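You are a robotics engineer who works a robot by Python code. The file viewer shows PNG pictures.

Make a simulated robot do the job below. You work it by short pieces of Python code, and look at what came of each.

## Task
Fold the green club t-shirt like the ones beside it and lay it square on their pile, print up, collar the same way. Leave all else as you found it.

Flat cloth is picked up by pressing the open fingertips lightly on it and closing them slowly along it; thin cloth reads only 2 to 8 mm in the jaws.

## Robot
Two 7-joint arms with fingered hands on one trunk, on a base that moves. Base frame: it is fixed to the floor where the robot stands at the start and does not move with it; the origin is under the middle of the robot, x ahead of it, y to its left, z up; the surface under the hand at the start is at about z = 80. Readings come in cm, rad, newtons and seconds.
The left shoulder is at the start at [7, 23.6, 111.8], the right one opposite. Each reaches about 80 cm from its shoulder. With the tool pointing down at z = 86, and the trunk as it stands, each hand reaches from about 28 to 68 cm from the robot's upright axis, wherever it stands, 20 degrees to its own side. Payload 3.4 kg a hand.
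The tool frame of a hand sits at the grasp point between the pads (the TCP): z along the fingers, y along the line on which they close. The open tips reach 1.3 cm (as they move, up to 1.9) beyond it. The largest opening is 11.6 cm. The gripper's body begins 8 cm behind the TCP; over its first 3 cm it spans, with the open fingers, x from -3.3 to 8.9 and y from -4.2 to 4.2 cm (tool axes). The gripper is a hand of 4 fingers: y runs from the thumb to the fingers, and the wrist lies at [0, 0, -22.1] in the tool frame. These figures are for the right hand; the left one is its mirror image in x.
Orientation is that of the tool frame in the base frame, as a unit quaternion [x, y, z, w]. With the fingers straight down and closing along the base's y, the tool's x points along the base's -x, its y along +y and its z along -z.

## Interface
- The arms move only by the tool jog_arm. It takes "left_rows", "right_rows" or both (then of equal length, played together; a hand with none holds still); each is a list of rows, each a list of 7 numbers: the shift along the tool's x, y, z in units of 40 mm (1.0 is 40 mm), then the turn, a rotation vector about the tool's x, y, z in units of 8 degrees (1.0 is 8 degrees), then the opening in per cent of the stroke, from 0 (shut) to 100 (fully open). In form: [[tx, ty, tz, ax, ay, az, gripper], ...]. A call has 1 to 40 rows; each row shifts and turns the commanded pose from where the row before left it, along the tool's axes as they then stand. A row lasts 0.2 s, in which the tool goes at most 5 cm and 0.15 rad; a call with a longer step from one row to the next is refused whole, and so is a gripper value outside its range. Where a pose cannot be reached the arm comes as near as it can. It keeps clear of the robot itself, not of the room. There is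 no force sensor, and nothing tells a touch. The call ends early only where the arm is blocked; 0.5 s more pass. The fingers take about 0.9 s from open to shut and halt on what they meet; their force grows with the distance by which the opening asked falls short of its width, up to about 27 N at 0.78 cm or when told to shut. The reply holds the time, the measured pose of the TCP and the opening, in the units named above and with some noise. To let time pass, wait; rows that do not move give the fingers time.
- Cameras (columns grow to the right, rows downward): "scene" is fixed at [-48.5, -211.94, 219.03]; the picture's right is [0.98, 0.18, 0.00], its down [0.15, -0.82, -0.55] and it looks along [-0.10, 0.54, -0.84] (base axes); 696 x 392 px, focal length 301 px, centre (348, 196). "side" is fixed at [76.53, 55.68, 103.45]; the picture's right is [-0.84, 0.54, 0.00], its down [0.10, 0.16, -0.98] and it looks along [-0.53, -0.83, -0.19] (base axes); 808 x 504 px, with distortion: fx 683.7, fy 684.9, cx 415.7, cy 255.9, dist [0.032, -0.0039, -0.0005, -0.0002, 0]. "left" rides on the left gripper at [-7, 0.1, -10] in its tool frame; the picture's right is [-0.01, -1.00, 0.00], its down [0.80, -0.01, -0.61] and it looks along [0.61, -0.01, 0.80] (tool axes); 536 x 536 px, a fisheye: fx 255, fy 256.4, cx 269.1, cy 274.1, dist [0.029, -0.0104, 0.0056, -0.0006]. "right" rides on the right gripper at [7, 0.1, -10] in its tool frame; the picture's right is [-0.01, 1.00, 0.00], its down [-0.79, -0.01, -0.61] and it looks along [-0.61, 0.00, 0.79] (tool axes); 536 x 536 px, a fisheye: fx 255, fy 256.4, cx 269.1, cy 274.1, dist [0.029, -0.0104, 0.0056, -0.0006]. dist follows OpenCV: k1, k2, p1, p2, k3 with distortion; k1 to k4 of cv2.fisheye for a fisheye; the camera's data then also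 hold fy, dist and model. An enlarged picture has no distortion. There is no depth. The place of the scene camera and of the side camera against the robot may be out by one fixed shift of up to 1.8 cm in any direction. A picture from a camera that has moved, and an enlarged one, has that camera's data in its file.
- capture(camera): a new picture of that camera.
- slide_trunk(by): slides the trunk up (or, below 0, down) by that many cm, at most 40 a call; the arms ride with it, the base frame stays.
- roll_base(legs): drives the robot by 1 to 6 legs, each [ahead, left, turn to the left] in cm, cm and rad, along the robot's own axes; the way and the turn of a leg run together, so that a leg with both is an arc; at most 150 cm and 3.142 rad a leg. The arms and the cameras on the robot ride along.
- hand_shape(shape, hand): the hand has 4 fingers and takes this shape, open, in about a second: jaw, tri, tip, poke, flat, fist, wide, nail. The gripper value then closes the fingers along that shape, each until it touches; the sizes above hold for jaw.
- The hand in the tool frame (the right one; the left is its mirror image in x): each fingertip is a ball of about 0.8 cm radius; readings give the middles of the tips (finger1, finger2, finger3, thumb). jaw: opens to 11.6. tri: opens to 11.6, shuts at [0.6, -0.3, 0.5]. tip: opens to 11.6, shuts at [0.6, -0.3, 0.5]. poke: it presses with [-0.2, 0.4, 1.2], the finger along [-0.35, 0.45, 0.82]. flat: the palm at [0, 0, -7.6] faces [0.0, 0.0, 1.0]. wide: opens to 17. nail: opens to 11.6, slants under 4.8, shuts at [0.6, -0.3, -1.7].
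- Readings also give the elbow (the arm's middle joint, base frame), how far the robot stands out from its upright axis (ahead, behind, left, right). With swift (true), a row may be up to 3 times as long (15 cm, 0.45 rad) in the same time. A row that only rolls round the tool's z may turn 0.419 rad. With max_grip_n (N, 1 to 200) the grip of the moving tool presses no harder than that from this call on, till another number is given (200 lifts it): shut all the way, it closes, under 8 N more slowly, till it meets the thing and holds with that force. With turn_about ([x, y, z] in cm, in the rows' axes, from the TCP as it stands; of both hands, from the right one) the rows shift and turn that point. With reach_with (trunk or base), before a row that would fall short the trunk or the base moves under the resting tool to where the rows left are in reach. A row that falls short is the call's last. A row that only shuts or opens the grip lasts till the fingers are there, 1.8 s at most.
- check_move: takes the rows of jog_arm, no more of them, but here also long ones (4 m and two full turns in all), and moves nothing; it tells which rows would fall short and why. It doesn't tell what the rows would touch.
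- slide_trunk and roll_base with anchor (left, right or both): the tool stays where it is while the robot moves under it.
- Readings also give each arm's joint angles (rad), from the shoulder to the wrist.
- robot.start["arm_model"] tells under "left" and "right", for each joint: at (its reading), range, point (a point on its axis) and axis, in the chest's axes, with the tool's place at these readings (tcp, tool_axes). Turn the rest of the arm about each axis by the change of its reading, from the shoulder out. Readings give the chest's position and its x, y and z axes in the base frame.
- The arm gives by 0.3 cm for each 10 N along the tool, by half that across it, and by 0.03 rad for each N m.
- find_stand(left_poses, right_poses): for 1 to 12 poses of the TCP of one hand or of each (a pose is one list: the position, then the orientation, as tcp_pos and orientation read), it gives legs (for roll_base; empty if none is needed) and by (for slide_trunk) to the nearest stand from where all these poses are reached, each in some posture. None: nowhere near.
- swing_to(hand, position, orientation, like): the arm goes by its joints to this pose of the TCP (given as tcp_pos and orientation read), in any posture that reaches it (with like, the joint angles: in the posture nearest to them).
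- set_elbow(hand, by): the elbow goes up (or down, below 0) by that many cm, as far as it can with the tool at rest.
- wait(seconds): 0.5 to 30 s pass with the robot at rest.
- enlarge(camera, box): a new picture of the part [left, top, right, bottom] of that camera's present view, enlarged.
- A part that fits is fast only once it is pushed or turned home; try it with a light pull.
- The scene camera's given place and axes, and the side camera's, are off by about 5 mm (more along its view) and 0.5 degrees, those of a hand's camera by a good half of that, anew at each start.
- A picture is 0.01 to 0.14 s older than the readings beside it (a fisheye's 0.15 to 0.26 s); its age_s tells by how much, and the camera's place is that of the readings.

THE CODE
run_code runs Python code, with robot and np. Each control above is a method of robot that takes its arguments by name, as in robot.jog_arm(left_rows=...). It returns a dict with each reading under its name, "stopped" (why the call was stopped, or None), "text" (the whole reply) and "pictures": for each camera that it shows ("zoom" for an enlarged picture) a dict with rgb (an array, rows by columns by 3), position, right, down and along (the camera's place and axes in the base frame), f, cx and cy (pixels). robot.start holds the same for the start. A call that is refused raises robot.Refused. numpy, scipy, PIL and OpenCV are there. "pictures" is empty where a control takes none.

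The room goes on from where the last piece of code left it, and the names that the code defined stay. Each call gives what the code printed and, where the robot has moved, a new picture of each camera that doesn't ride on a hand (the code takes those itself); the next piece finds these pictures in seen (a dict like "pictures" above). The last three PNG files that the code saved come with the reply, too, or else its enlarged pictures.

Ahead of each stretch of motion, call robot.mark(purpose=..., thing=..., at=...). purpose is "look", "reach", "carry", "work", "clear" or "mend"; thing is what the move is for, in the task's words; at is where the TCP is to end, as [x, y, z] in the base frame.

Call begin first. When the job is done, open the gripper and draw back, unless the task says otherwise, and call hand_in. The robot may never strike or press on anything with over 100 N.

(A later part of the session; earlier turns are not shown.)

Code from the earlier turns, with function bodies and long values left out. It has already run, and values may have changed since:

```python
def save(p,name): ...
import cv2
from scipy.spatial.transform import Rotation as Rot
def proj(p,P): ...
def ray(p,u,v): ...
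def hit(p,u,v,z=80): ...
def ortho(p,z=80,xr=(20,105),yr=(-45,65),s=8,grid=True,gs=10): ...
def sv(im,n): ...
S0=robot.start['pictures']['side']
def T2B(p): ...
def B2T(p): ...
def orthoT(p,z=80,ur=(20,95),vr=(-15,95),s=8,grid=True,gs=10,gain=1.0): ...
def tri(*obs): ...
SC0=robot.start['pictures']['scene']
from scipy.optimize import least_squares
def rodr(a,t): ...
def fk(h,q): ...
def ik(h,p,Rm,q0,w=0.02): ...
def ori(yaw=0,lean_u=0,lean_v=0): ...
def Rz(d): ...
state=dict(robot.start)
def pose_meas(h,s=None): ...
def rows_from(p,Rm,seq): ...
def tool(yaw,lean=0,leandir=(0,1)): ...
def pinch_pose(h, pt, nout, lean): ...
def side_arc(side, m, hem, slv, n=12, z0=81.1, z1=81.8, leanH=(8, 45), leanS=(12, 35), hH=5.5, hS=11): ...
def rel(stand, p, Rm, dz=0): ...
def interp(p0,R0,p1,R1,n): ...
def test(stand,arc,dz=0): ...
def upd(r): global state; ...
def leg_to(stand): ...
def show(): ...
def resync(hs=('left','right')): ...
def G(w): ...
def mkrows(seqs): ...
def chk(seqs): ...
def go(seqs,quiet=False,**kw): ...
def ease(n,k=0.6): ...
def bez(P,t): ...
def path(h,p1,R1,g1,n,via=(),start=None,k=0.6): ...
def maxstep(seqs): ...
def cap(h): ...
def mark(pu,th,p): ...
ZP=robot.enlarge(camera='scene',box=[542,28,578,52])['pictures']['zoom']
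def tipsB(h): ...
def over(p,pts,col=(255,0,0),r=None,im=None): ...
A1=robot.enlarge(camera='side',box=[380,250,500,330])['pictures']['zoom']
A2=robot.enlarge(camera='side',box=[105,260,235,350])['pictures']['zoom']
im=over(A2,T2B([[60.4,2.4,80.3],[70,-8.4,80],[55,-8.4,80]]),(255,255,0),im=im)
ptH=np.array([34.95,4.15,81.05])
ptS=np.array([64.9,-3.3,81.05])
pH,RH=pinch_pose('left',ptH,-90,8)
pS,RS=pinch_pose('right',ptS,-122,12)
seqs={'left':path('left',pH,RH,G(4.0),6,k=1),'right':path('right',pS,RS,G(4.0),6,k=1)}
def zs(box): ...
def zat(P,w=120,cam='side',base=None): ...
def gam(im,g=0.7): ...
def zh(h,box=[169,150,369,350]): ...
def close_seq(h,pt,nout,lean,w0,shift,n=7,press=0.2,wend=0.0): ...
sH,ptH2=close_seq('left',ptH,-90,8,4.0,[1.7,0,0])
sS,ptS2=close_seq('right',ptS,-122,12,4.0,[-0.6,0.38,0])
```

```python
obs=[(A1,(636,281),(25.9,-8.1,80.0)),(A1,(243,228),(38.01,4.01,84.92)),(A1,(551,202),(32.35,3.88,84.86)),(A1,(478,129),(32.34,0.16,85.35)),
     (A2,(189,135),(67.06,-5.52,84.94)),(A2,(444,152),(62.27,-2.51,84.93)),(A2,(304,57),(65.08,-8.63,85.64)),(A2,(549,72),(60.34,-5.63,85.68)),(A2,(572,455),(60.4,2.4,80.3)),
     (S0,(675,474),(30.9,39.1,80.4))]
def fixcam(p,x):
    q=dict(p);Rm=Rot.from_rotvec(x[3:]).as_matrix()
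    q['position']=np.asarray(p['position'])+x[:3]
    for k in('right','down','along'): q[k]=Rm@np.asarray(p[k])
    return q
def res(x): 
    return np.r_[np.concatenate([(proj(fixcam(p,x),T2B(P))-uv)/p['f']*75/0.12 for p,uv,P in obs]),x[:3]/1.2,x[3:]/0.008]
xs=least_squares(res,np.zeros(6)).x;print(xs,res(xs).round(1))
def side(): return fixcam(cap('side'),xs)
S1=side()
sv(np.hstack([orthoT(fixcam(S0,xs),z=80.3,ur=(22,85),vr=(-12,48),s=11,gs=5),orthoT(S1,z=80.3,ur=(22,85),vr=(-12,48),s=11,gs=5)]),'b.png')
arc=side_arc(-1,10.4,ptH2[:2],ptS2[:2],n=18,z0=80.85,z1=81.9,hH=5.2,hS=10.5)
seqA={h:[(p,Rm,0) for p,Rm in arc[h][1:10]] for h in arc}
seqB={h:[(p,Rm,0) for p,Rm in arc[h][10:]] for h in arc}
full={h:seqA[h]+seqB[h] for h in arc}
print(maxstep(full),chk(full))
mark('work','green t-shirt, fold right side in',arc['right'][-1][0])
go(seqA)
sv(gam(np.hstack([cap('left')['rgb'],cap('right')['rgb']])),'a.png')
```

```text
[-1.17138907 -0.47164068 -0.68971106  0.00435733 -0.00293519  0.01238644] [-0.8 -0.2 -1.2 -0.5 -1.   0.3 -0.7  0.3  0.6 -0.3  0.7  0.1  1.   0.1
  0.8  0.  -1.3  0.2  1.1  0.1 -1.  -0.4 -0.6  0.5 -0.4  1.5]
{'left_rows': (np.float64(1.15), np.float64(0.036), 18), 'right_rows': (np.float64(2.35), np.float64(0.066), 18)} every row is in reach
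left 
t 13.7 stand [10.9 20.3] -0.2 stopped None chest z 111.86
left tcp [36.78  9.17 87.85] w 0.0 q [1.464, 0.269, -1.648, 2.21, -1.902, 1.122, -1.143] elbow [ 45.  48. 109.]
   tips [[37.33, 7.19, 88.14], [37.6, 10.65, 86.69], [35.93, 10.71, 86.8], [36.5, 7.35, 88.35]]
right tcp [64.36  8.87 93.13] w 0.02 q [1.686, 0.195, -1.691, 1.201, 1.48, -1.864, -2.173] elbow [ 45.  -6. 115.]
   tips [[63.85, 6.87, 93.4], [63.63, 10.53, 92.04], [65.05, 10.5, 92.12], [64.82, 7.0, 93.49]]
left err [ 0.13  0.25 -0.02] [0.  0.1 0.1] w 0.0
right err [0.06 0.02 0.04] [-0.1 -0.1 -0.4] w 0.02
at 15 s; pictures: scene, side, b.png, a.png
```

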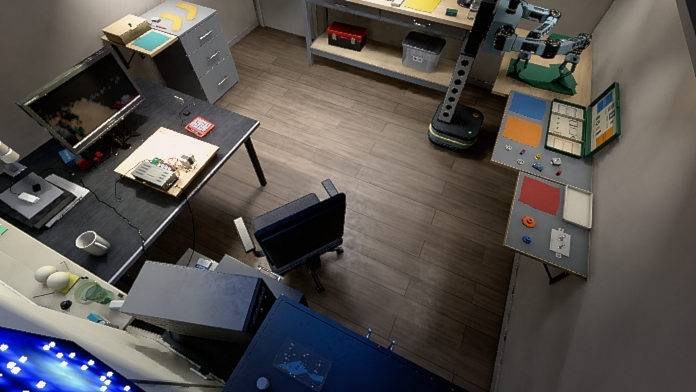

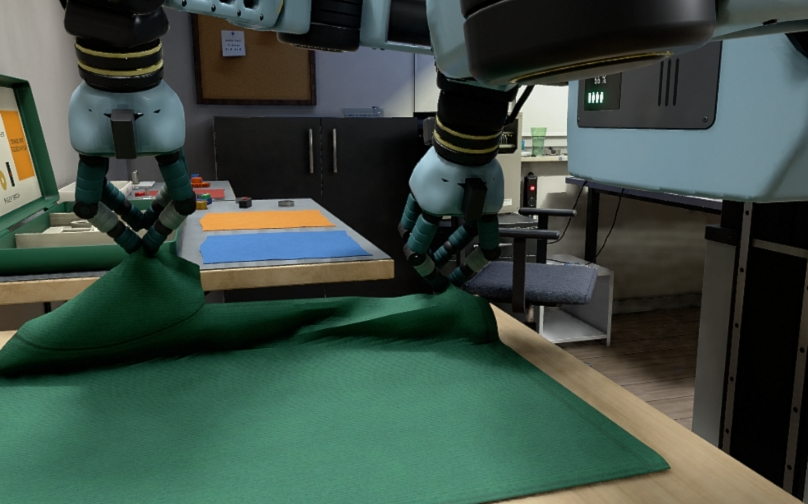

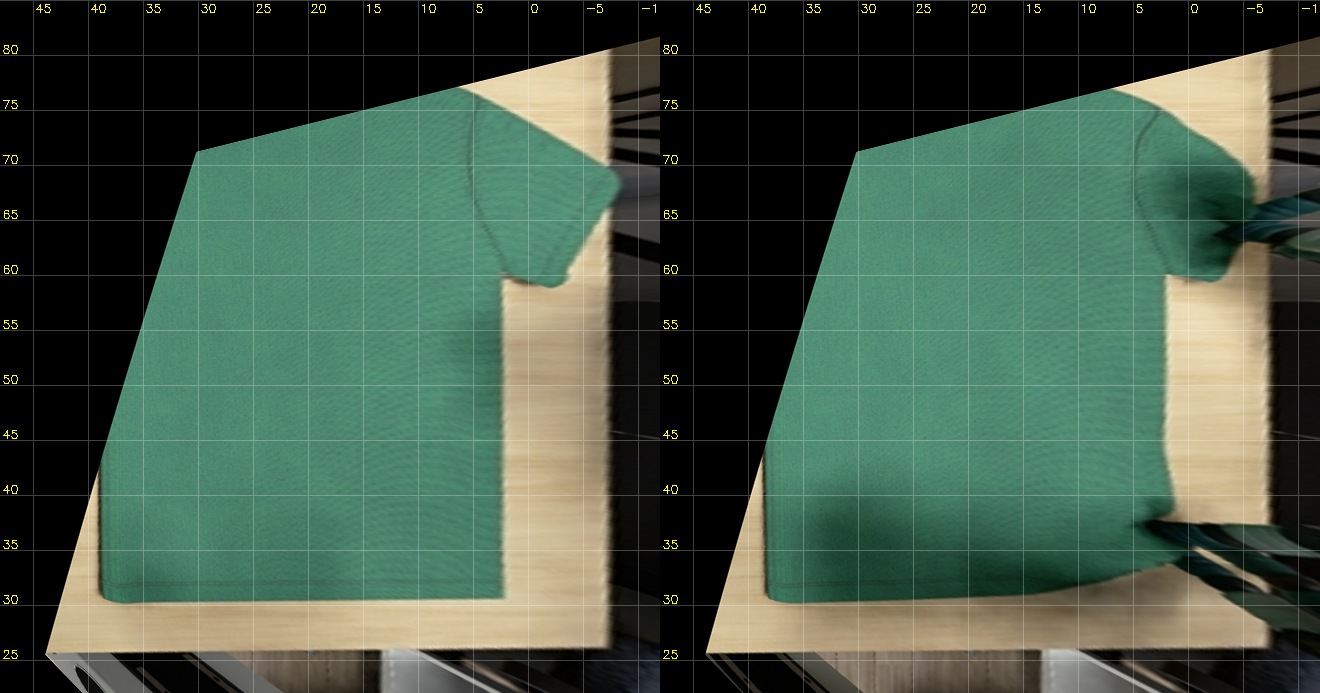

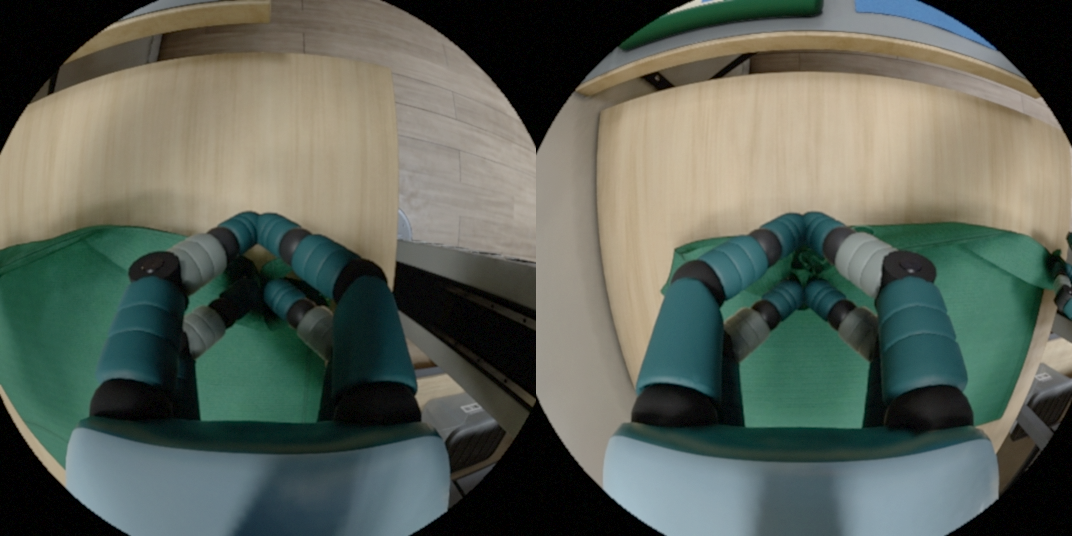

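```python
def side_arc2(side,hem0,hem1,slv0,slv1,n,hH,hS,leanH=(8,45),leanS=(12,35),nS=(122,58)):
    hh='left' if side<0 else 'right';hs='right' if side<0 else 'left'
    out={hh:[],hs:[]}
    for i in range(n+1):
        t=i/n;a=np.pi*t;s=(1-np.cos(a))/2
        ph=np.array(hem0)+(np.array(hem1)-hem0)*s+[0,0,hH*np.sin(a)]
        ps=np.array(slv0)+(np.array(slv1)-slv0)*s+[0,0,hS*np.sin(a)]
        out[hh].append((*pinch_pose(hh,ph,90*side,leanH[0]+(leanH[1]-leanH[0])*t),0))
        out[hs].append((*pinch_pose(hs,ps,side*(nS[0]+(nS[1]-nS[0])*t),leanS[0]+(leanS[1]-leanS[0])*t),0))
    return out
eH=np.array([36.3,16.3,82.2]);eS=np.array([64.6,23.5,82.2])
arc=side_arc2(-1,ptH2,eH,ptS2,eS,18,5.0,10.3)
seqB={h:arc[h][10:] for h in arc}
print(maxstep(seqB))
mark('work','green t-shirt, fold right side in',arc['right'][-1][0])
go(seqB)
L3=cap('left');R3=cap('right')
sv(gam(np.hstack([L3['rgb'],R3['rgb']])),'a.png')
sv(gam(np.hstack([orthoT(p,z=80.7,ur=(22,88),vr=(-5,50),s=11,gs=5) for p in (L3,R3)])),'b.png')
sv(gam(zat((55,20,82),w=80,cam='scene')['rgb']),'c.png')
```

```text
{'left_rows': (np.float64(1.07), np.float64(0.036), 9), 'right_rows': (np.float64(2.29), np.float64(0.066), 9)}
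t 17.7 stand [10.9 20.3] -0.2 stopped None chest z 111.91
left tcp [36.44 15.45 83.78] w 0.0 q [1.222, 0.782, -1.799, 2.442, -2.271, 0.693, -1.332] elbow [ 38.  61. 104.]
   tips [[36.99, 13.67, 84.69], [37.26, 16.48, 82.21], [35.59, 16.57, 82.29], [36.16, 13.89, 84.84]]
right tcp [65.27 22.33 83.53] w 0.02 q [1.513, -0.333, -1.923, 0.796, 1.258, -1.637, -2.538] elbow [ 43.   8. 109.]
   tips [[65.86, 20.45, 84.19], [63.89, 23.13, 82.14], [65.09, 23.88, 82.22], [66.6, 21.09, 84.25]]
left err [ 0.14  0.14 -0.12] [-0.2 -0.1  0.2] w 0.0
right err [-0.01 -0.09 -0.17] [0.1 0.2 0. ] w 0.02
at 18 s; pictures: scene, side, a.png, b.png, c.png
```

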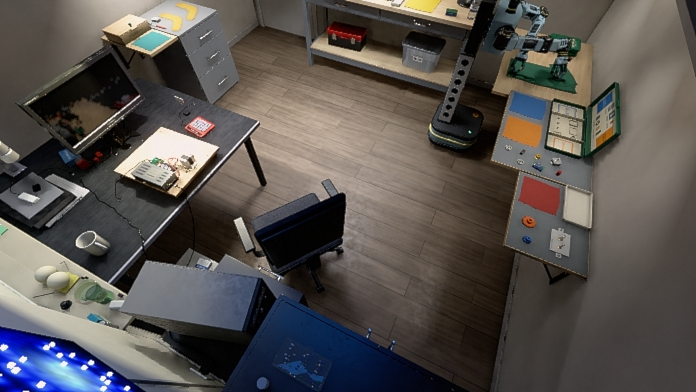

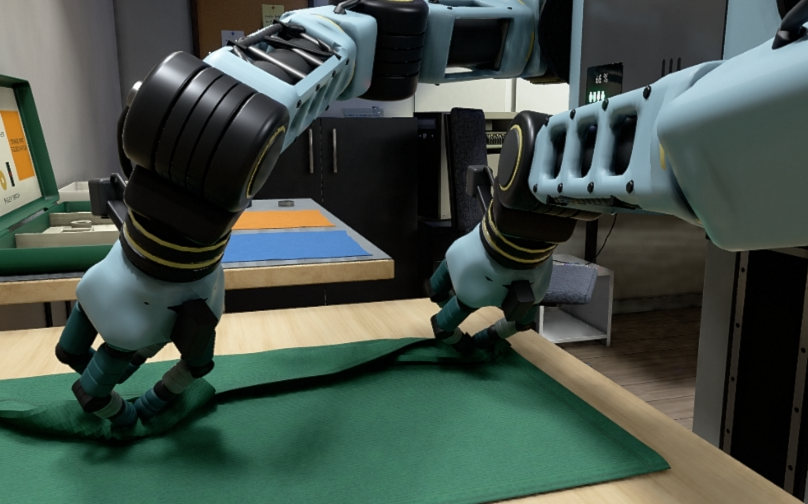

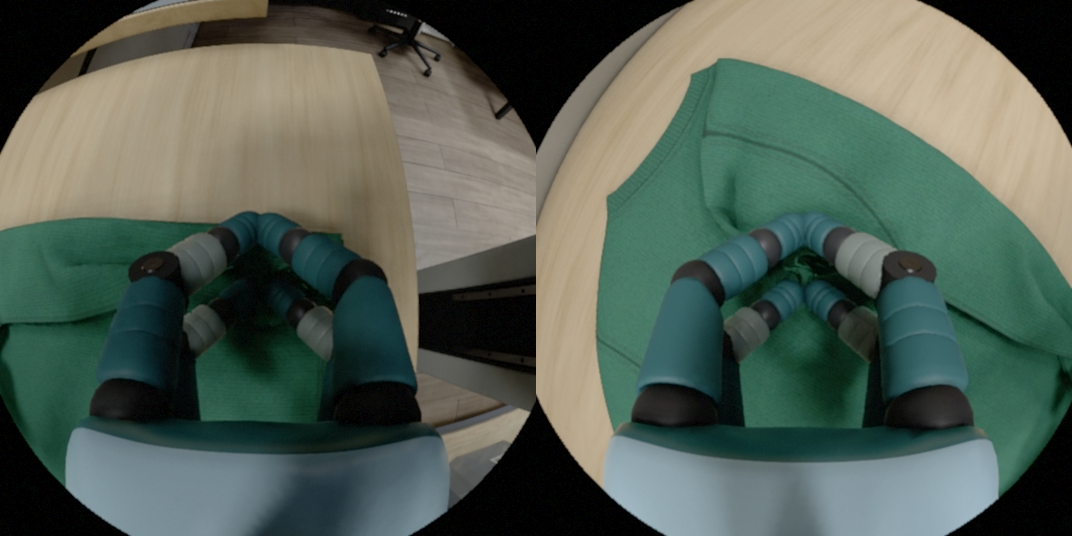

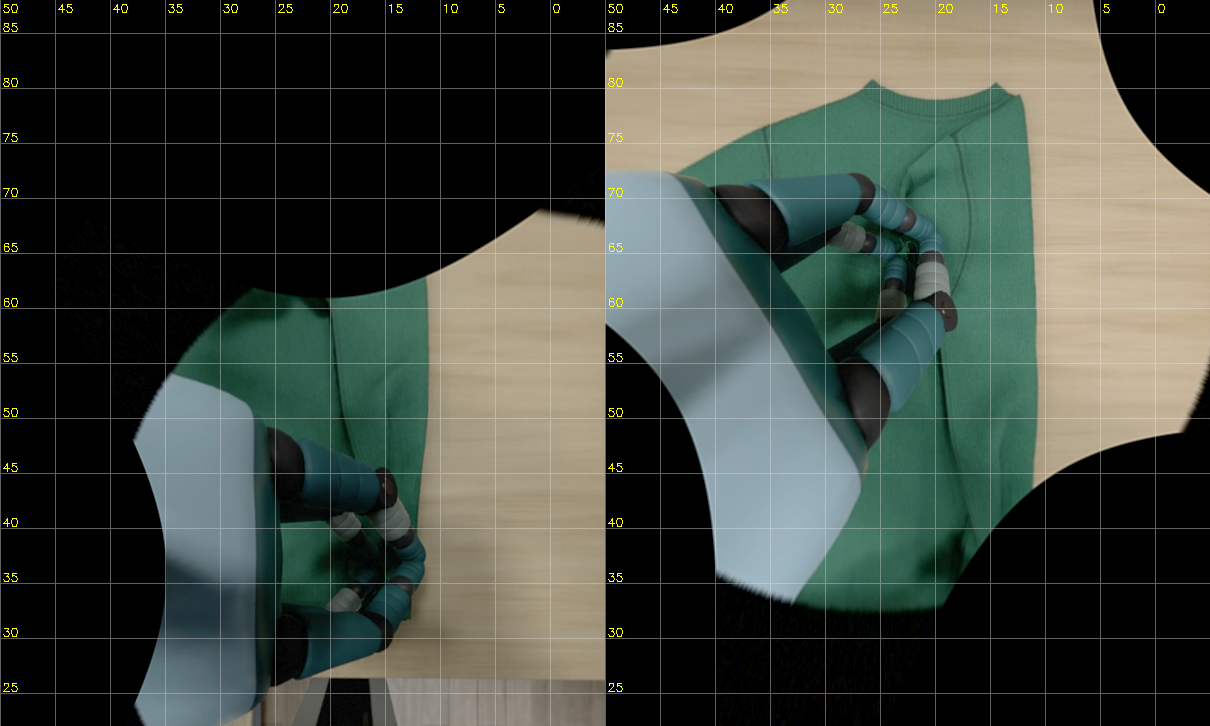

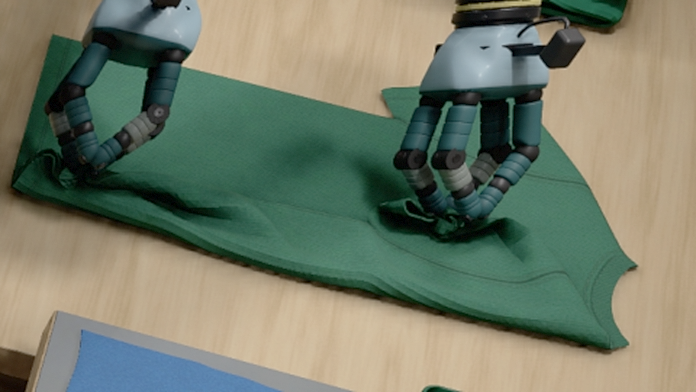

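```python
sv(gam(np.hstack([zat((64,23,83),w=200)['rgb'],zat((36,15,82),w=140)['rgb']]),0.55),'a.png')
sv(gam(np.hstack([zat((37,15,82),w=30,cam='scene')['rgb'],zat((66,22,82),w=30,cam='scene')['rgb']]),0.6),'b.png')
sv(gam(np.hstack([zh('left')['rgb'],zh('right')['rgb']]),0.5),'c.png')
print(B2T(hit(S1,499,341,80.4)))
```

```text
[31.13774013 11.52630777 80.4       ]
at 18 s; pictures: a.png, b.png, c.png
```

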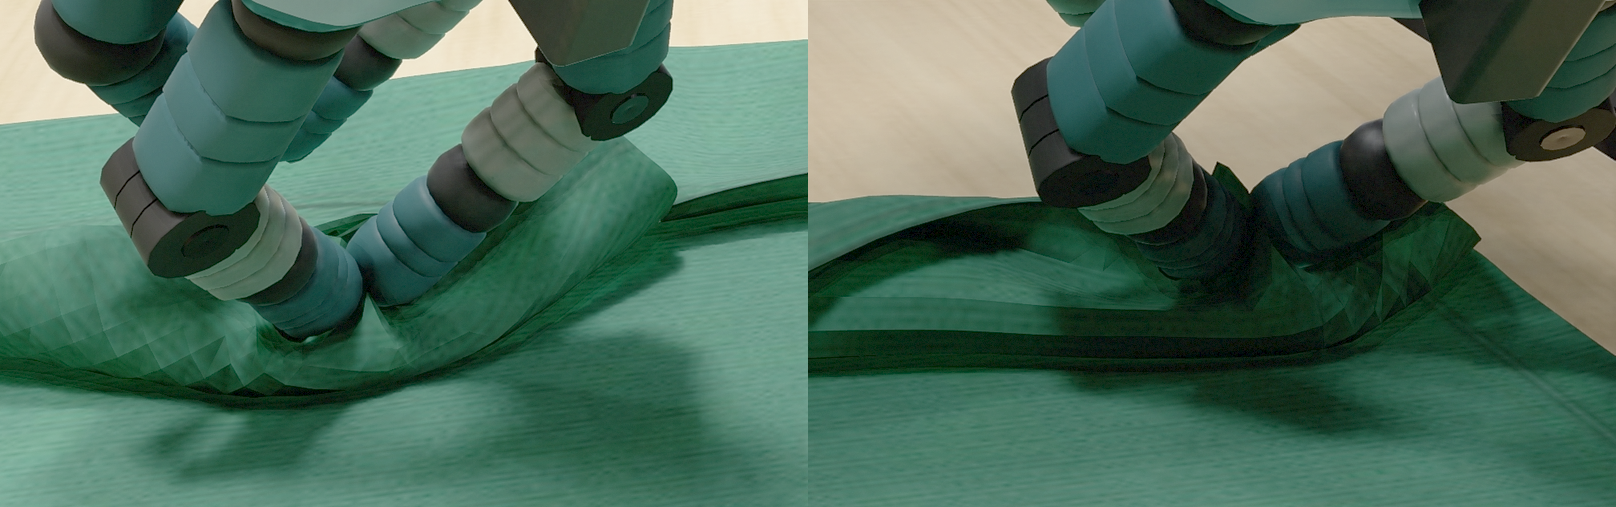

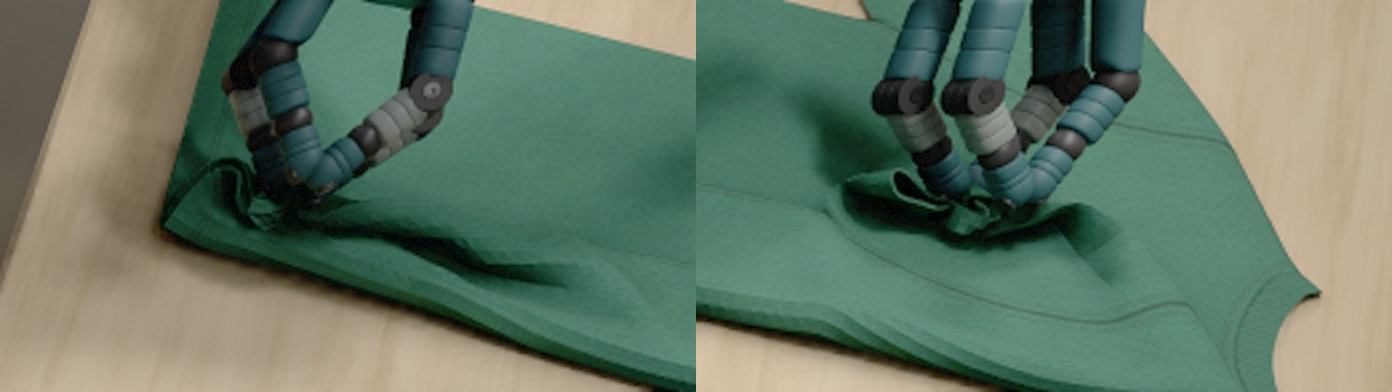

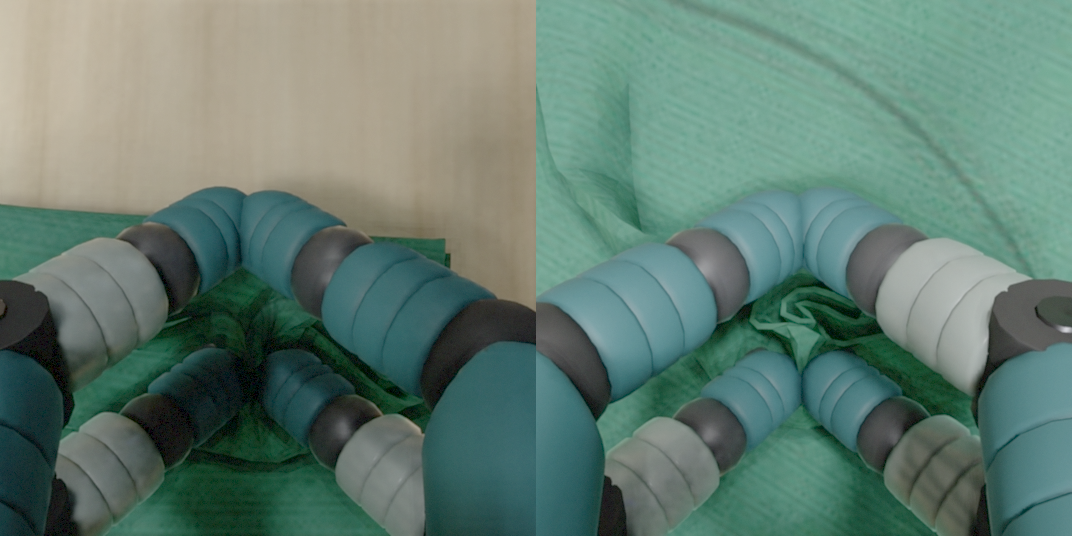

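```python
def pin_path(h,P,nout,lean,n,g=(0,0),k=0.6):
    return [(*pinch_pose(h,bez(P,t),nout[0]+(nout[1]-nout[0])*t,lean[0]+(lean[1]-lean[0])*t),g[0]+(g[1]-g[0])*t) for t in ease(n,k)]
aH=np.array([35.9,9.3,84.6]);aS=np.array([65.0,11.5,89.3])
seqs={'left':pin_path('left',[eH,(36.1,13.5,85.0),aH],(-90,-90),(45,52),7),
      'right':pin_path('right',[eS,(64.8,19.5,88.5),aS],(-58,-80),(35,40),7)}
print(maxstep(seqs),chk(seqs))
mark('mend','green t-shirt, right fold line',seqs['right'][-1][0])
go(seqs)
def look(z=80.7,ur=(22,88),vr=(-5,50),s=11,name='b.png'):
    global LL,RR
    LL=cap('left');RR=cap('right')
    sv(gam(np.hstack([orthoT(p,z=z,ur=ur,vr=vr,s=s,gs=5) for p in (LL,RR)])),name)
look()
sv(gam(zat((55,20,82),w=80,cam='scene')['rgb']),'c.png')
```

```text
{'left_rows': (np.float64(1.38), np.float64(0.023), 7), 'right_rows': (np.float64(2.68), np.float64(0.075), 7)} every row is in reach
left 
t 20.0 stand [10.9 20.3] -0.2 stopped None chest z 111.93
left tcp [35.92  8.46 86.16] w 0.0 q [1.138, 0.565, -1.7, 2.349, -2.377, 0.707, -1.197] elbow [ 40.  56. 101.]
   tips [[36.46, 6.8, 87.28], [36.73, 9.29, 84.48], [35.06, 9.4, 84.55], [35.63, 7.04, 87.4]]
right tcp [65.38 10.3  90.87] w 0.02 q [1.684, -0.038, -1.901, 1.049, 1.384, -1.88, -2.302] elbow [ 45.   0. 114.]
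   tips [[65.21, 8.4, 91.71], [64.43, 11.42, 89.36], [65.83, 11.67, 89.44], [66.14, 8.71, 91.75]]
left err [ 0.02 -0.07 -0.25] [-0.   0.   0.2] w 0.0
right err [ 0.19 -0.08 -0.03] [-0.2  0.2 -0.1] w 0.02
at 20 s; pictures: scene, side, b.png, c.png
```

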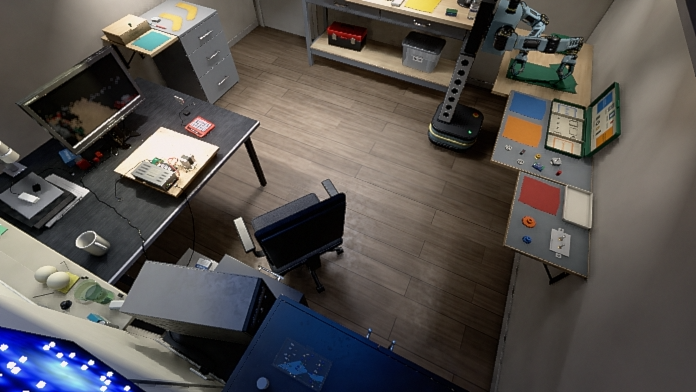

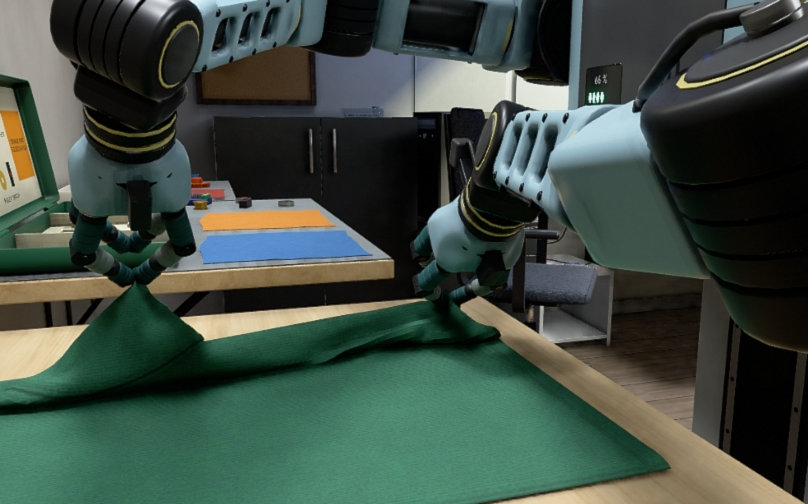

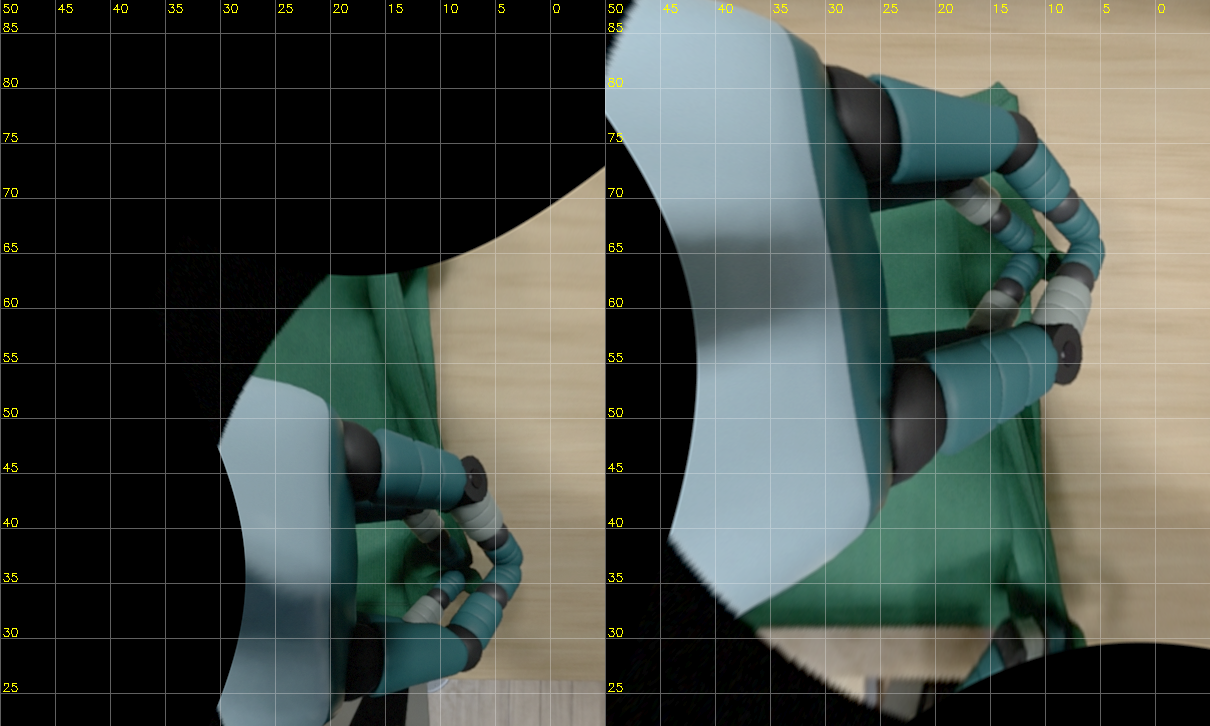

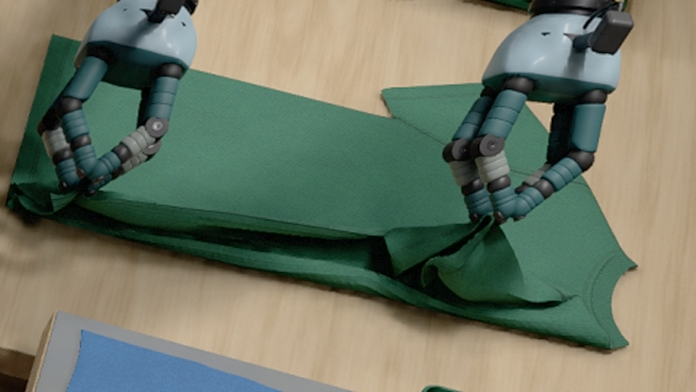

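```python
bH=np.array([35.8,6.3,83.6]);bS=np.array([64.9,0.5,86.8])
seqs={'left':pin_path('left',[aH,(35.8,7.5,85.2),bH],(-90,-90),(52,45),8),
      'right':pin_path('right',[aS,(64.8,5,92.5),bS],(-80,-108),(40,30),8)}
print(maxstep(seqs),chk(seqs))
mark('mend','green t-shirt, right fold line',seqs['right'][-1][0])
go(seqs)
look(vr=(-10,45))
sv(gam(zat((55,20,82),w=80,cam='scene')['rgb']),'c.png')
```

```text
{'left_rows': (np.float64(0.57), np.float64(0.02), 8), 'right_rows': (np.float64(1.92), np.float64(0.086), 8)} every row is in reach
left 
t 23.3 stand [10.9 20.3] -0.2 stopped None chest z 111.82
left tcp [35.87  5.35 85.07] w 0.0 q [1.176, 0.365, -1.689, 2.229, -2.314, 0.855, -1.15] elbow [ 42.  51. 101.]
   tips [[36.42, 3.57, 85.98], [36.69, 6.38, 83.49], [35.02, 6.48, 83.59], [35.59, 3.79, 86.13]]
right tcp [64.67 -0.77 88.15] w 0.02 q [1.669, 0.304, -1.89, 1.129, 1.543, -1.822, -2.047] elbow [ 45.  -9. 114.]
   tips [[63.59, -2.48, 88.66], [64.44, 0.9, 86.87], [65.78, 0.45, 86.96], [64.56, -2.64, 88.72]]
left err [ 0.07  0.04 -0.23] [-0.2  0.2  0. ] w 0.0
right err [ 0.2   0.06 -0.03] [-0.3  0.1 -0. ] w 0.02
at 23 s; pictures: scene, side, b.png, c.png
```

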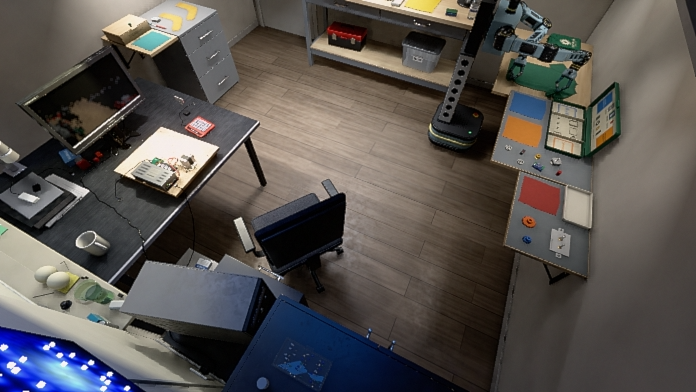

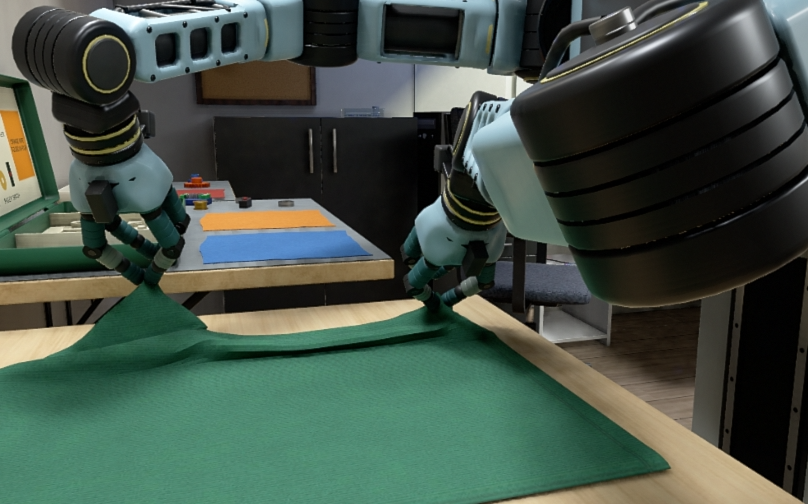

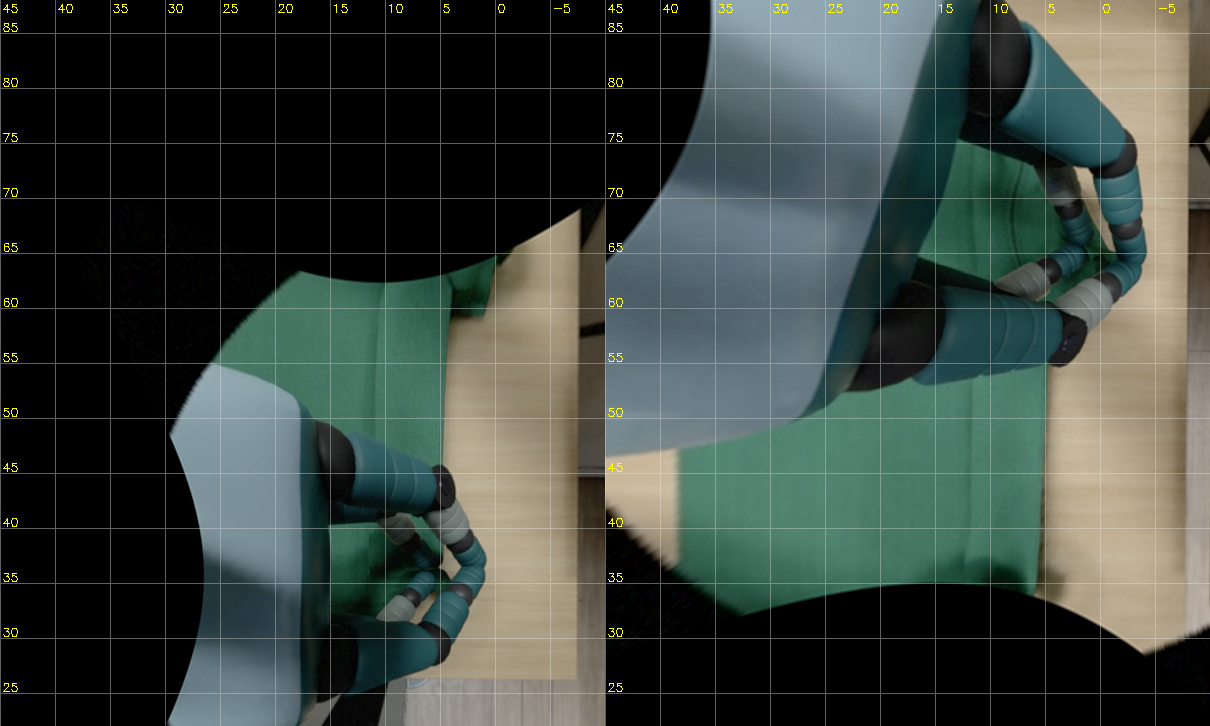

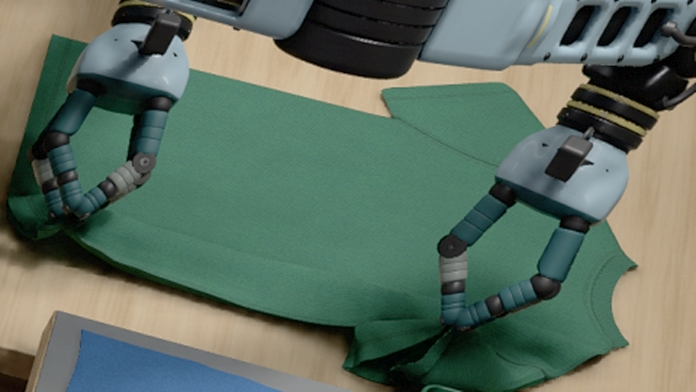

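```python
cH=np.array([35.5,12.2,83.3]);cS=np.array([65.6,18.3,84.0])
seqs={'left':pin_path('left',[bH,(35.6,9.0,85.4),cH],(-90,-90),(45,55),12),
      'right':pin_path('right',[bS,(65.2,8.5,92.0),cS],(-108,-62),(30,45),12)}
print(maxstep(seqs),chk(seqs))
mark('work','green t-shirt, fold right side in',seqs['right'][-1][0])
go(seqs)
look(vr=(-10,45))
sv(gam(zat((55,20,82),w=80,cam='scene')['rgb']),'c.png')
```

```text
{'left_rows': (np.float64(0.7), np.float64(0.019), 12), 'right_rows': (np.float64(2.14), np.float64(0.094), 12)} every row is in reach
left 
t 27.0 stand [10.9 20.3] -0.2 stopped None chest z 111.83
left tcp [35.48 11.56 84.98] w 0.0 q [1.082, 0.733, -1.747, 2.402, -2.428, 0.574, -1.281] elbow [ 37.  60. 101.]
   tips [[36.03, 9.97, 86.18], [36.3, 12.31, 83.25], [34.63, 12.42, 83.32], [35.2, 10.21, 86.29]]
right tcp [66.17 17.43 85.69] w 0.02 q [1.592, -0.286, -2.046, 0.89, 1.286, -1.717, -2.45] elbow [ 43.   7. 111.]
   tips [[66.56, 15.64, 86.69], [64.98, 18.09, 84.08], [66.23, 18.76, 84.15], [67.35, 16.23, 86.71]]
left err [-0.02  0.04 -0.16] [-0.   0.   0.1] w 0.0
right err [ 0.11  0.   -0.01] [-0.2  0.3 -0.2] w 0.02
at 27 s; pictures: scene, side, b.png, c.png
```

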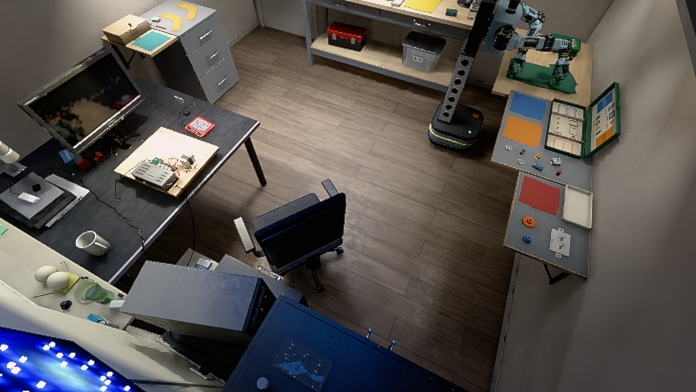

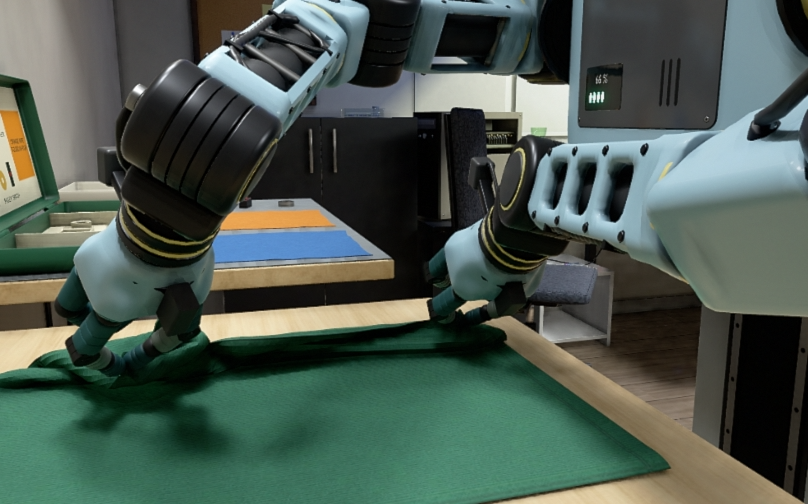

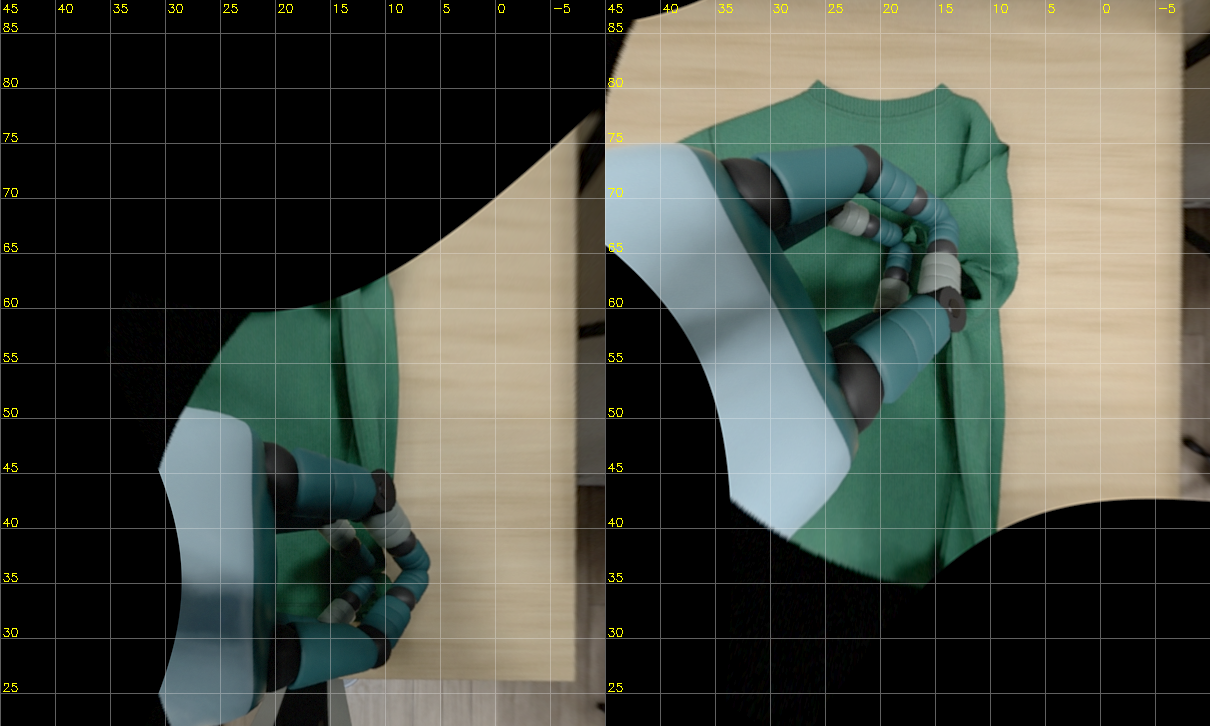

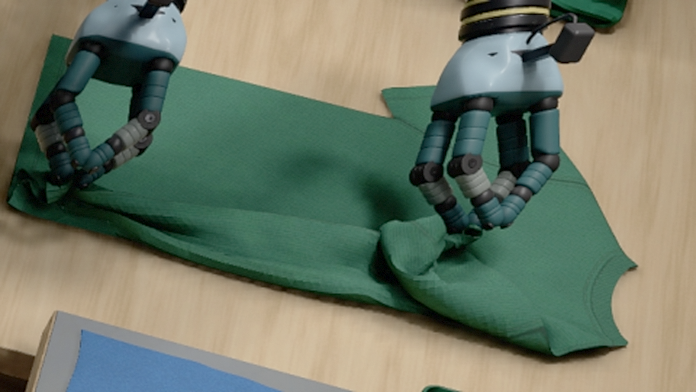

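```python
sv(gam(np.hstack([zat((60,15,82),w=230)['rgb'],zat((40,13,82),w=230)['rgb']]),0.55),'a.png')
sv(gam(np.hstack([zat((42,12,82),w=40,cam='scene')['rgb'],zat((66,14,82),w=40,cam='scene')['rgb']]),0.6),'b.png')
sv(gam(np.hstack([zh('left',[0,130,260,390])['rgb'],zh('right',[60,20,340,300])['rgb'],zh('right',[290,140,536,386])['rgb']]),0.6),'c.png')
```

```text
at 27 s; pictures: a.png, b.png, c.png
```

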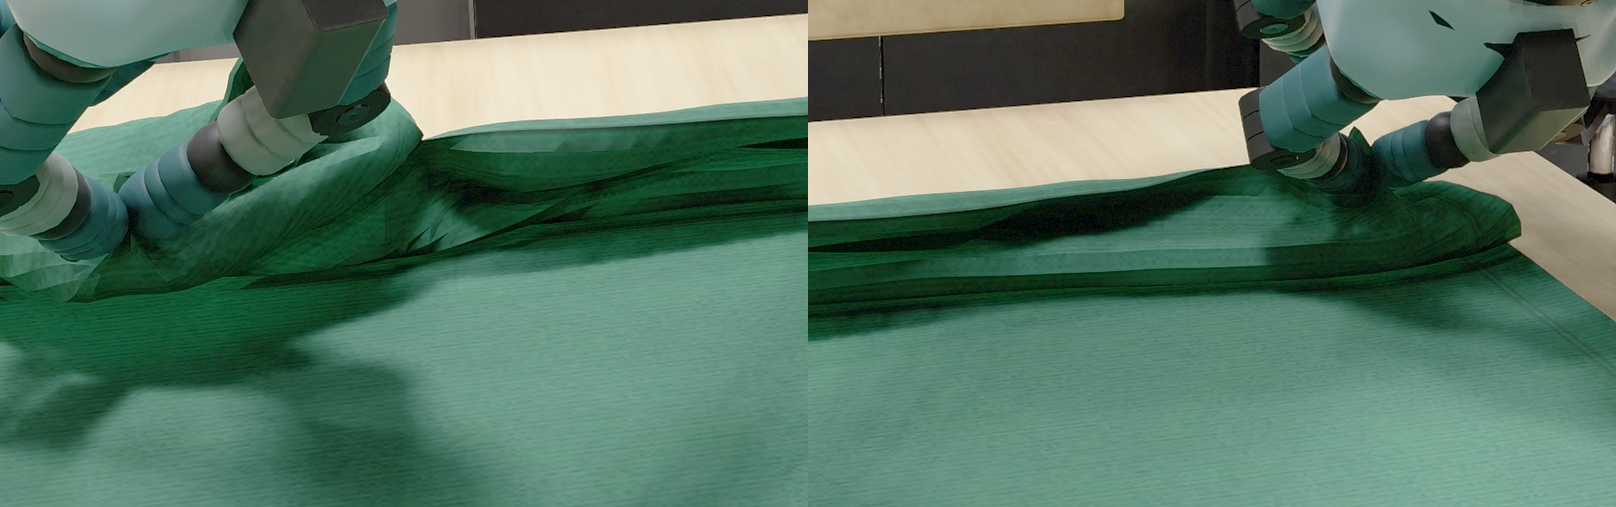

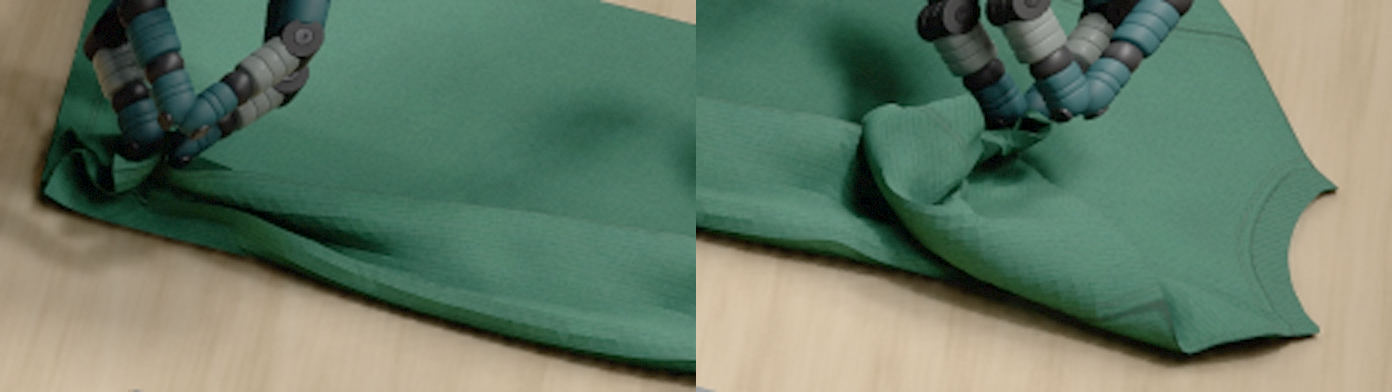

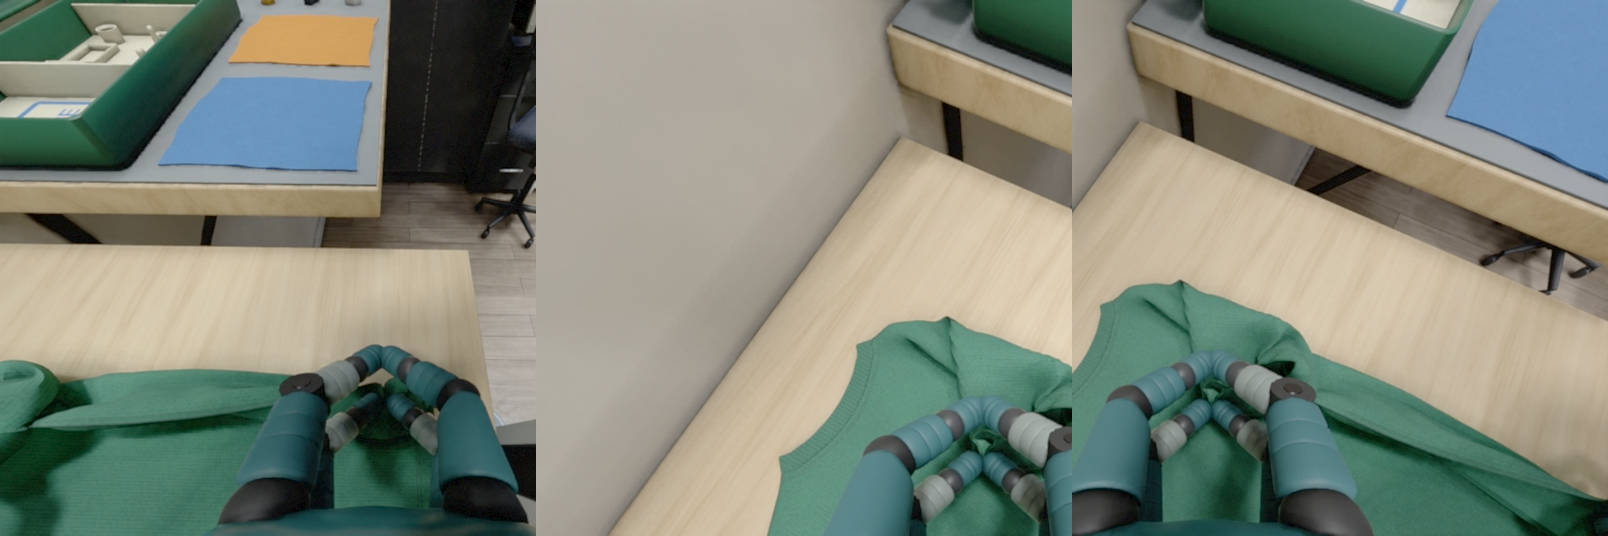

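```python
dH=np.array([35.5,11.2,86.2]);dS=np.array([65.2,13.0,91.6])
seqs={'left':pin_path('left',[cH,dH],(-90,-90),(55,55),5),
      'right':pin_path('right',[cS,(65.4,16,89),dS],(-62,-78),(45,42),5)}
print(maxstep(seqs),chk(seqs))
mark('mend','green t-shirt, pleat in right flap',seqs['right'][-1][0])
go(seqs)
look(vr=(-10,45))
sv(gam(zat((55,20,82),w=80,cam='scene')['rgb']),'c.png')
```

```text
{'left_rows': (np.float64(0.81), np.float64(0.0), 5), 'right_rows': (np.float64(2.48), np.float64(0.075), 5)} every row is in reach
left 
t 28.5 stand [10.9 20.3] -0.2 stopped None chest z 111.69
left tcp [35.69 10.58 87.84] w 0.0 q [1.134, 0.684, -1.684, 2.436, -2.365, 0.649, -1.23] elbow [ 39.  59. 102.]
   tips [[36.22, 8.99, 89.04], [36.51, 11.32, 86.11], [34.84, 11.44, 86.18], [35.4, 9.23, 89.15]]
right tcp [65.62 11.88 93.24] w 0.02 q [1.754, -0.112, -1.95, 0.997, 1.447, -1.888, -2.344] elbow [ 44.   2. 116.]
   tips [[65.5, 10.01, 94.14], [64.64, 12.93, 91.68], [66.03, 13.23, 91.76], [66.42, 10.35, 94.17]]
left err [ 0.19  0.06 -0.2 ] [-0.1 -0.  -0. ] w 0.0
right err [ 0.2  -0.06 -0.  ] [-0.1  0.1 -0.3] w 0.02
at 29 s; pictures: scene, side, b.png, c.png
```

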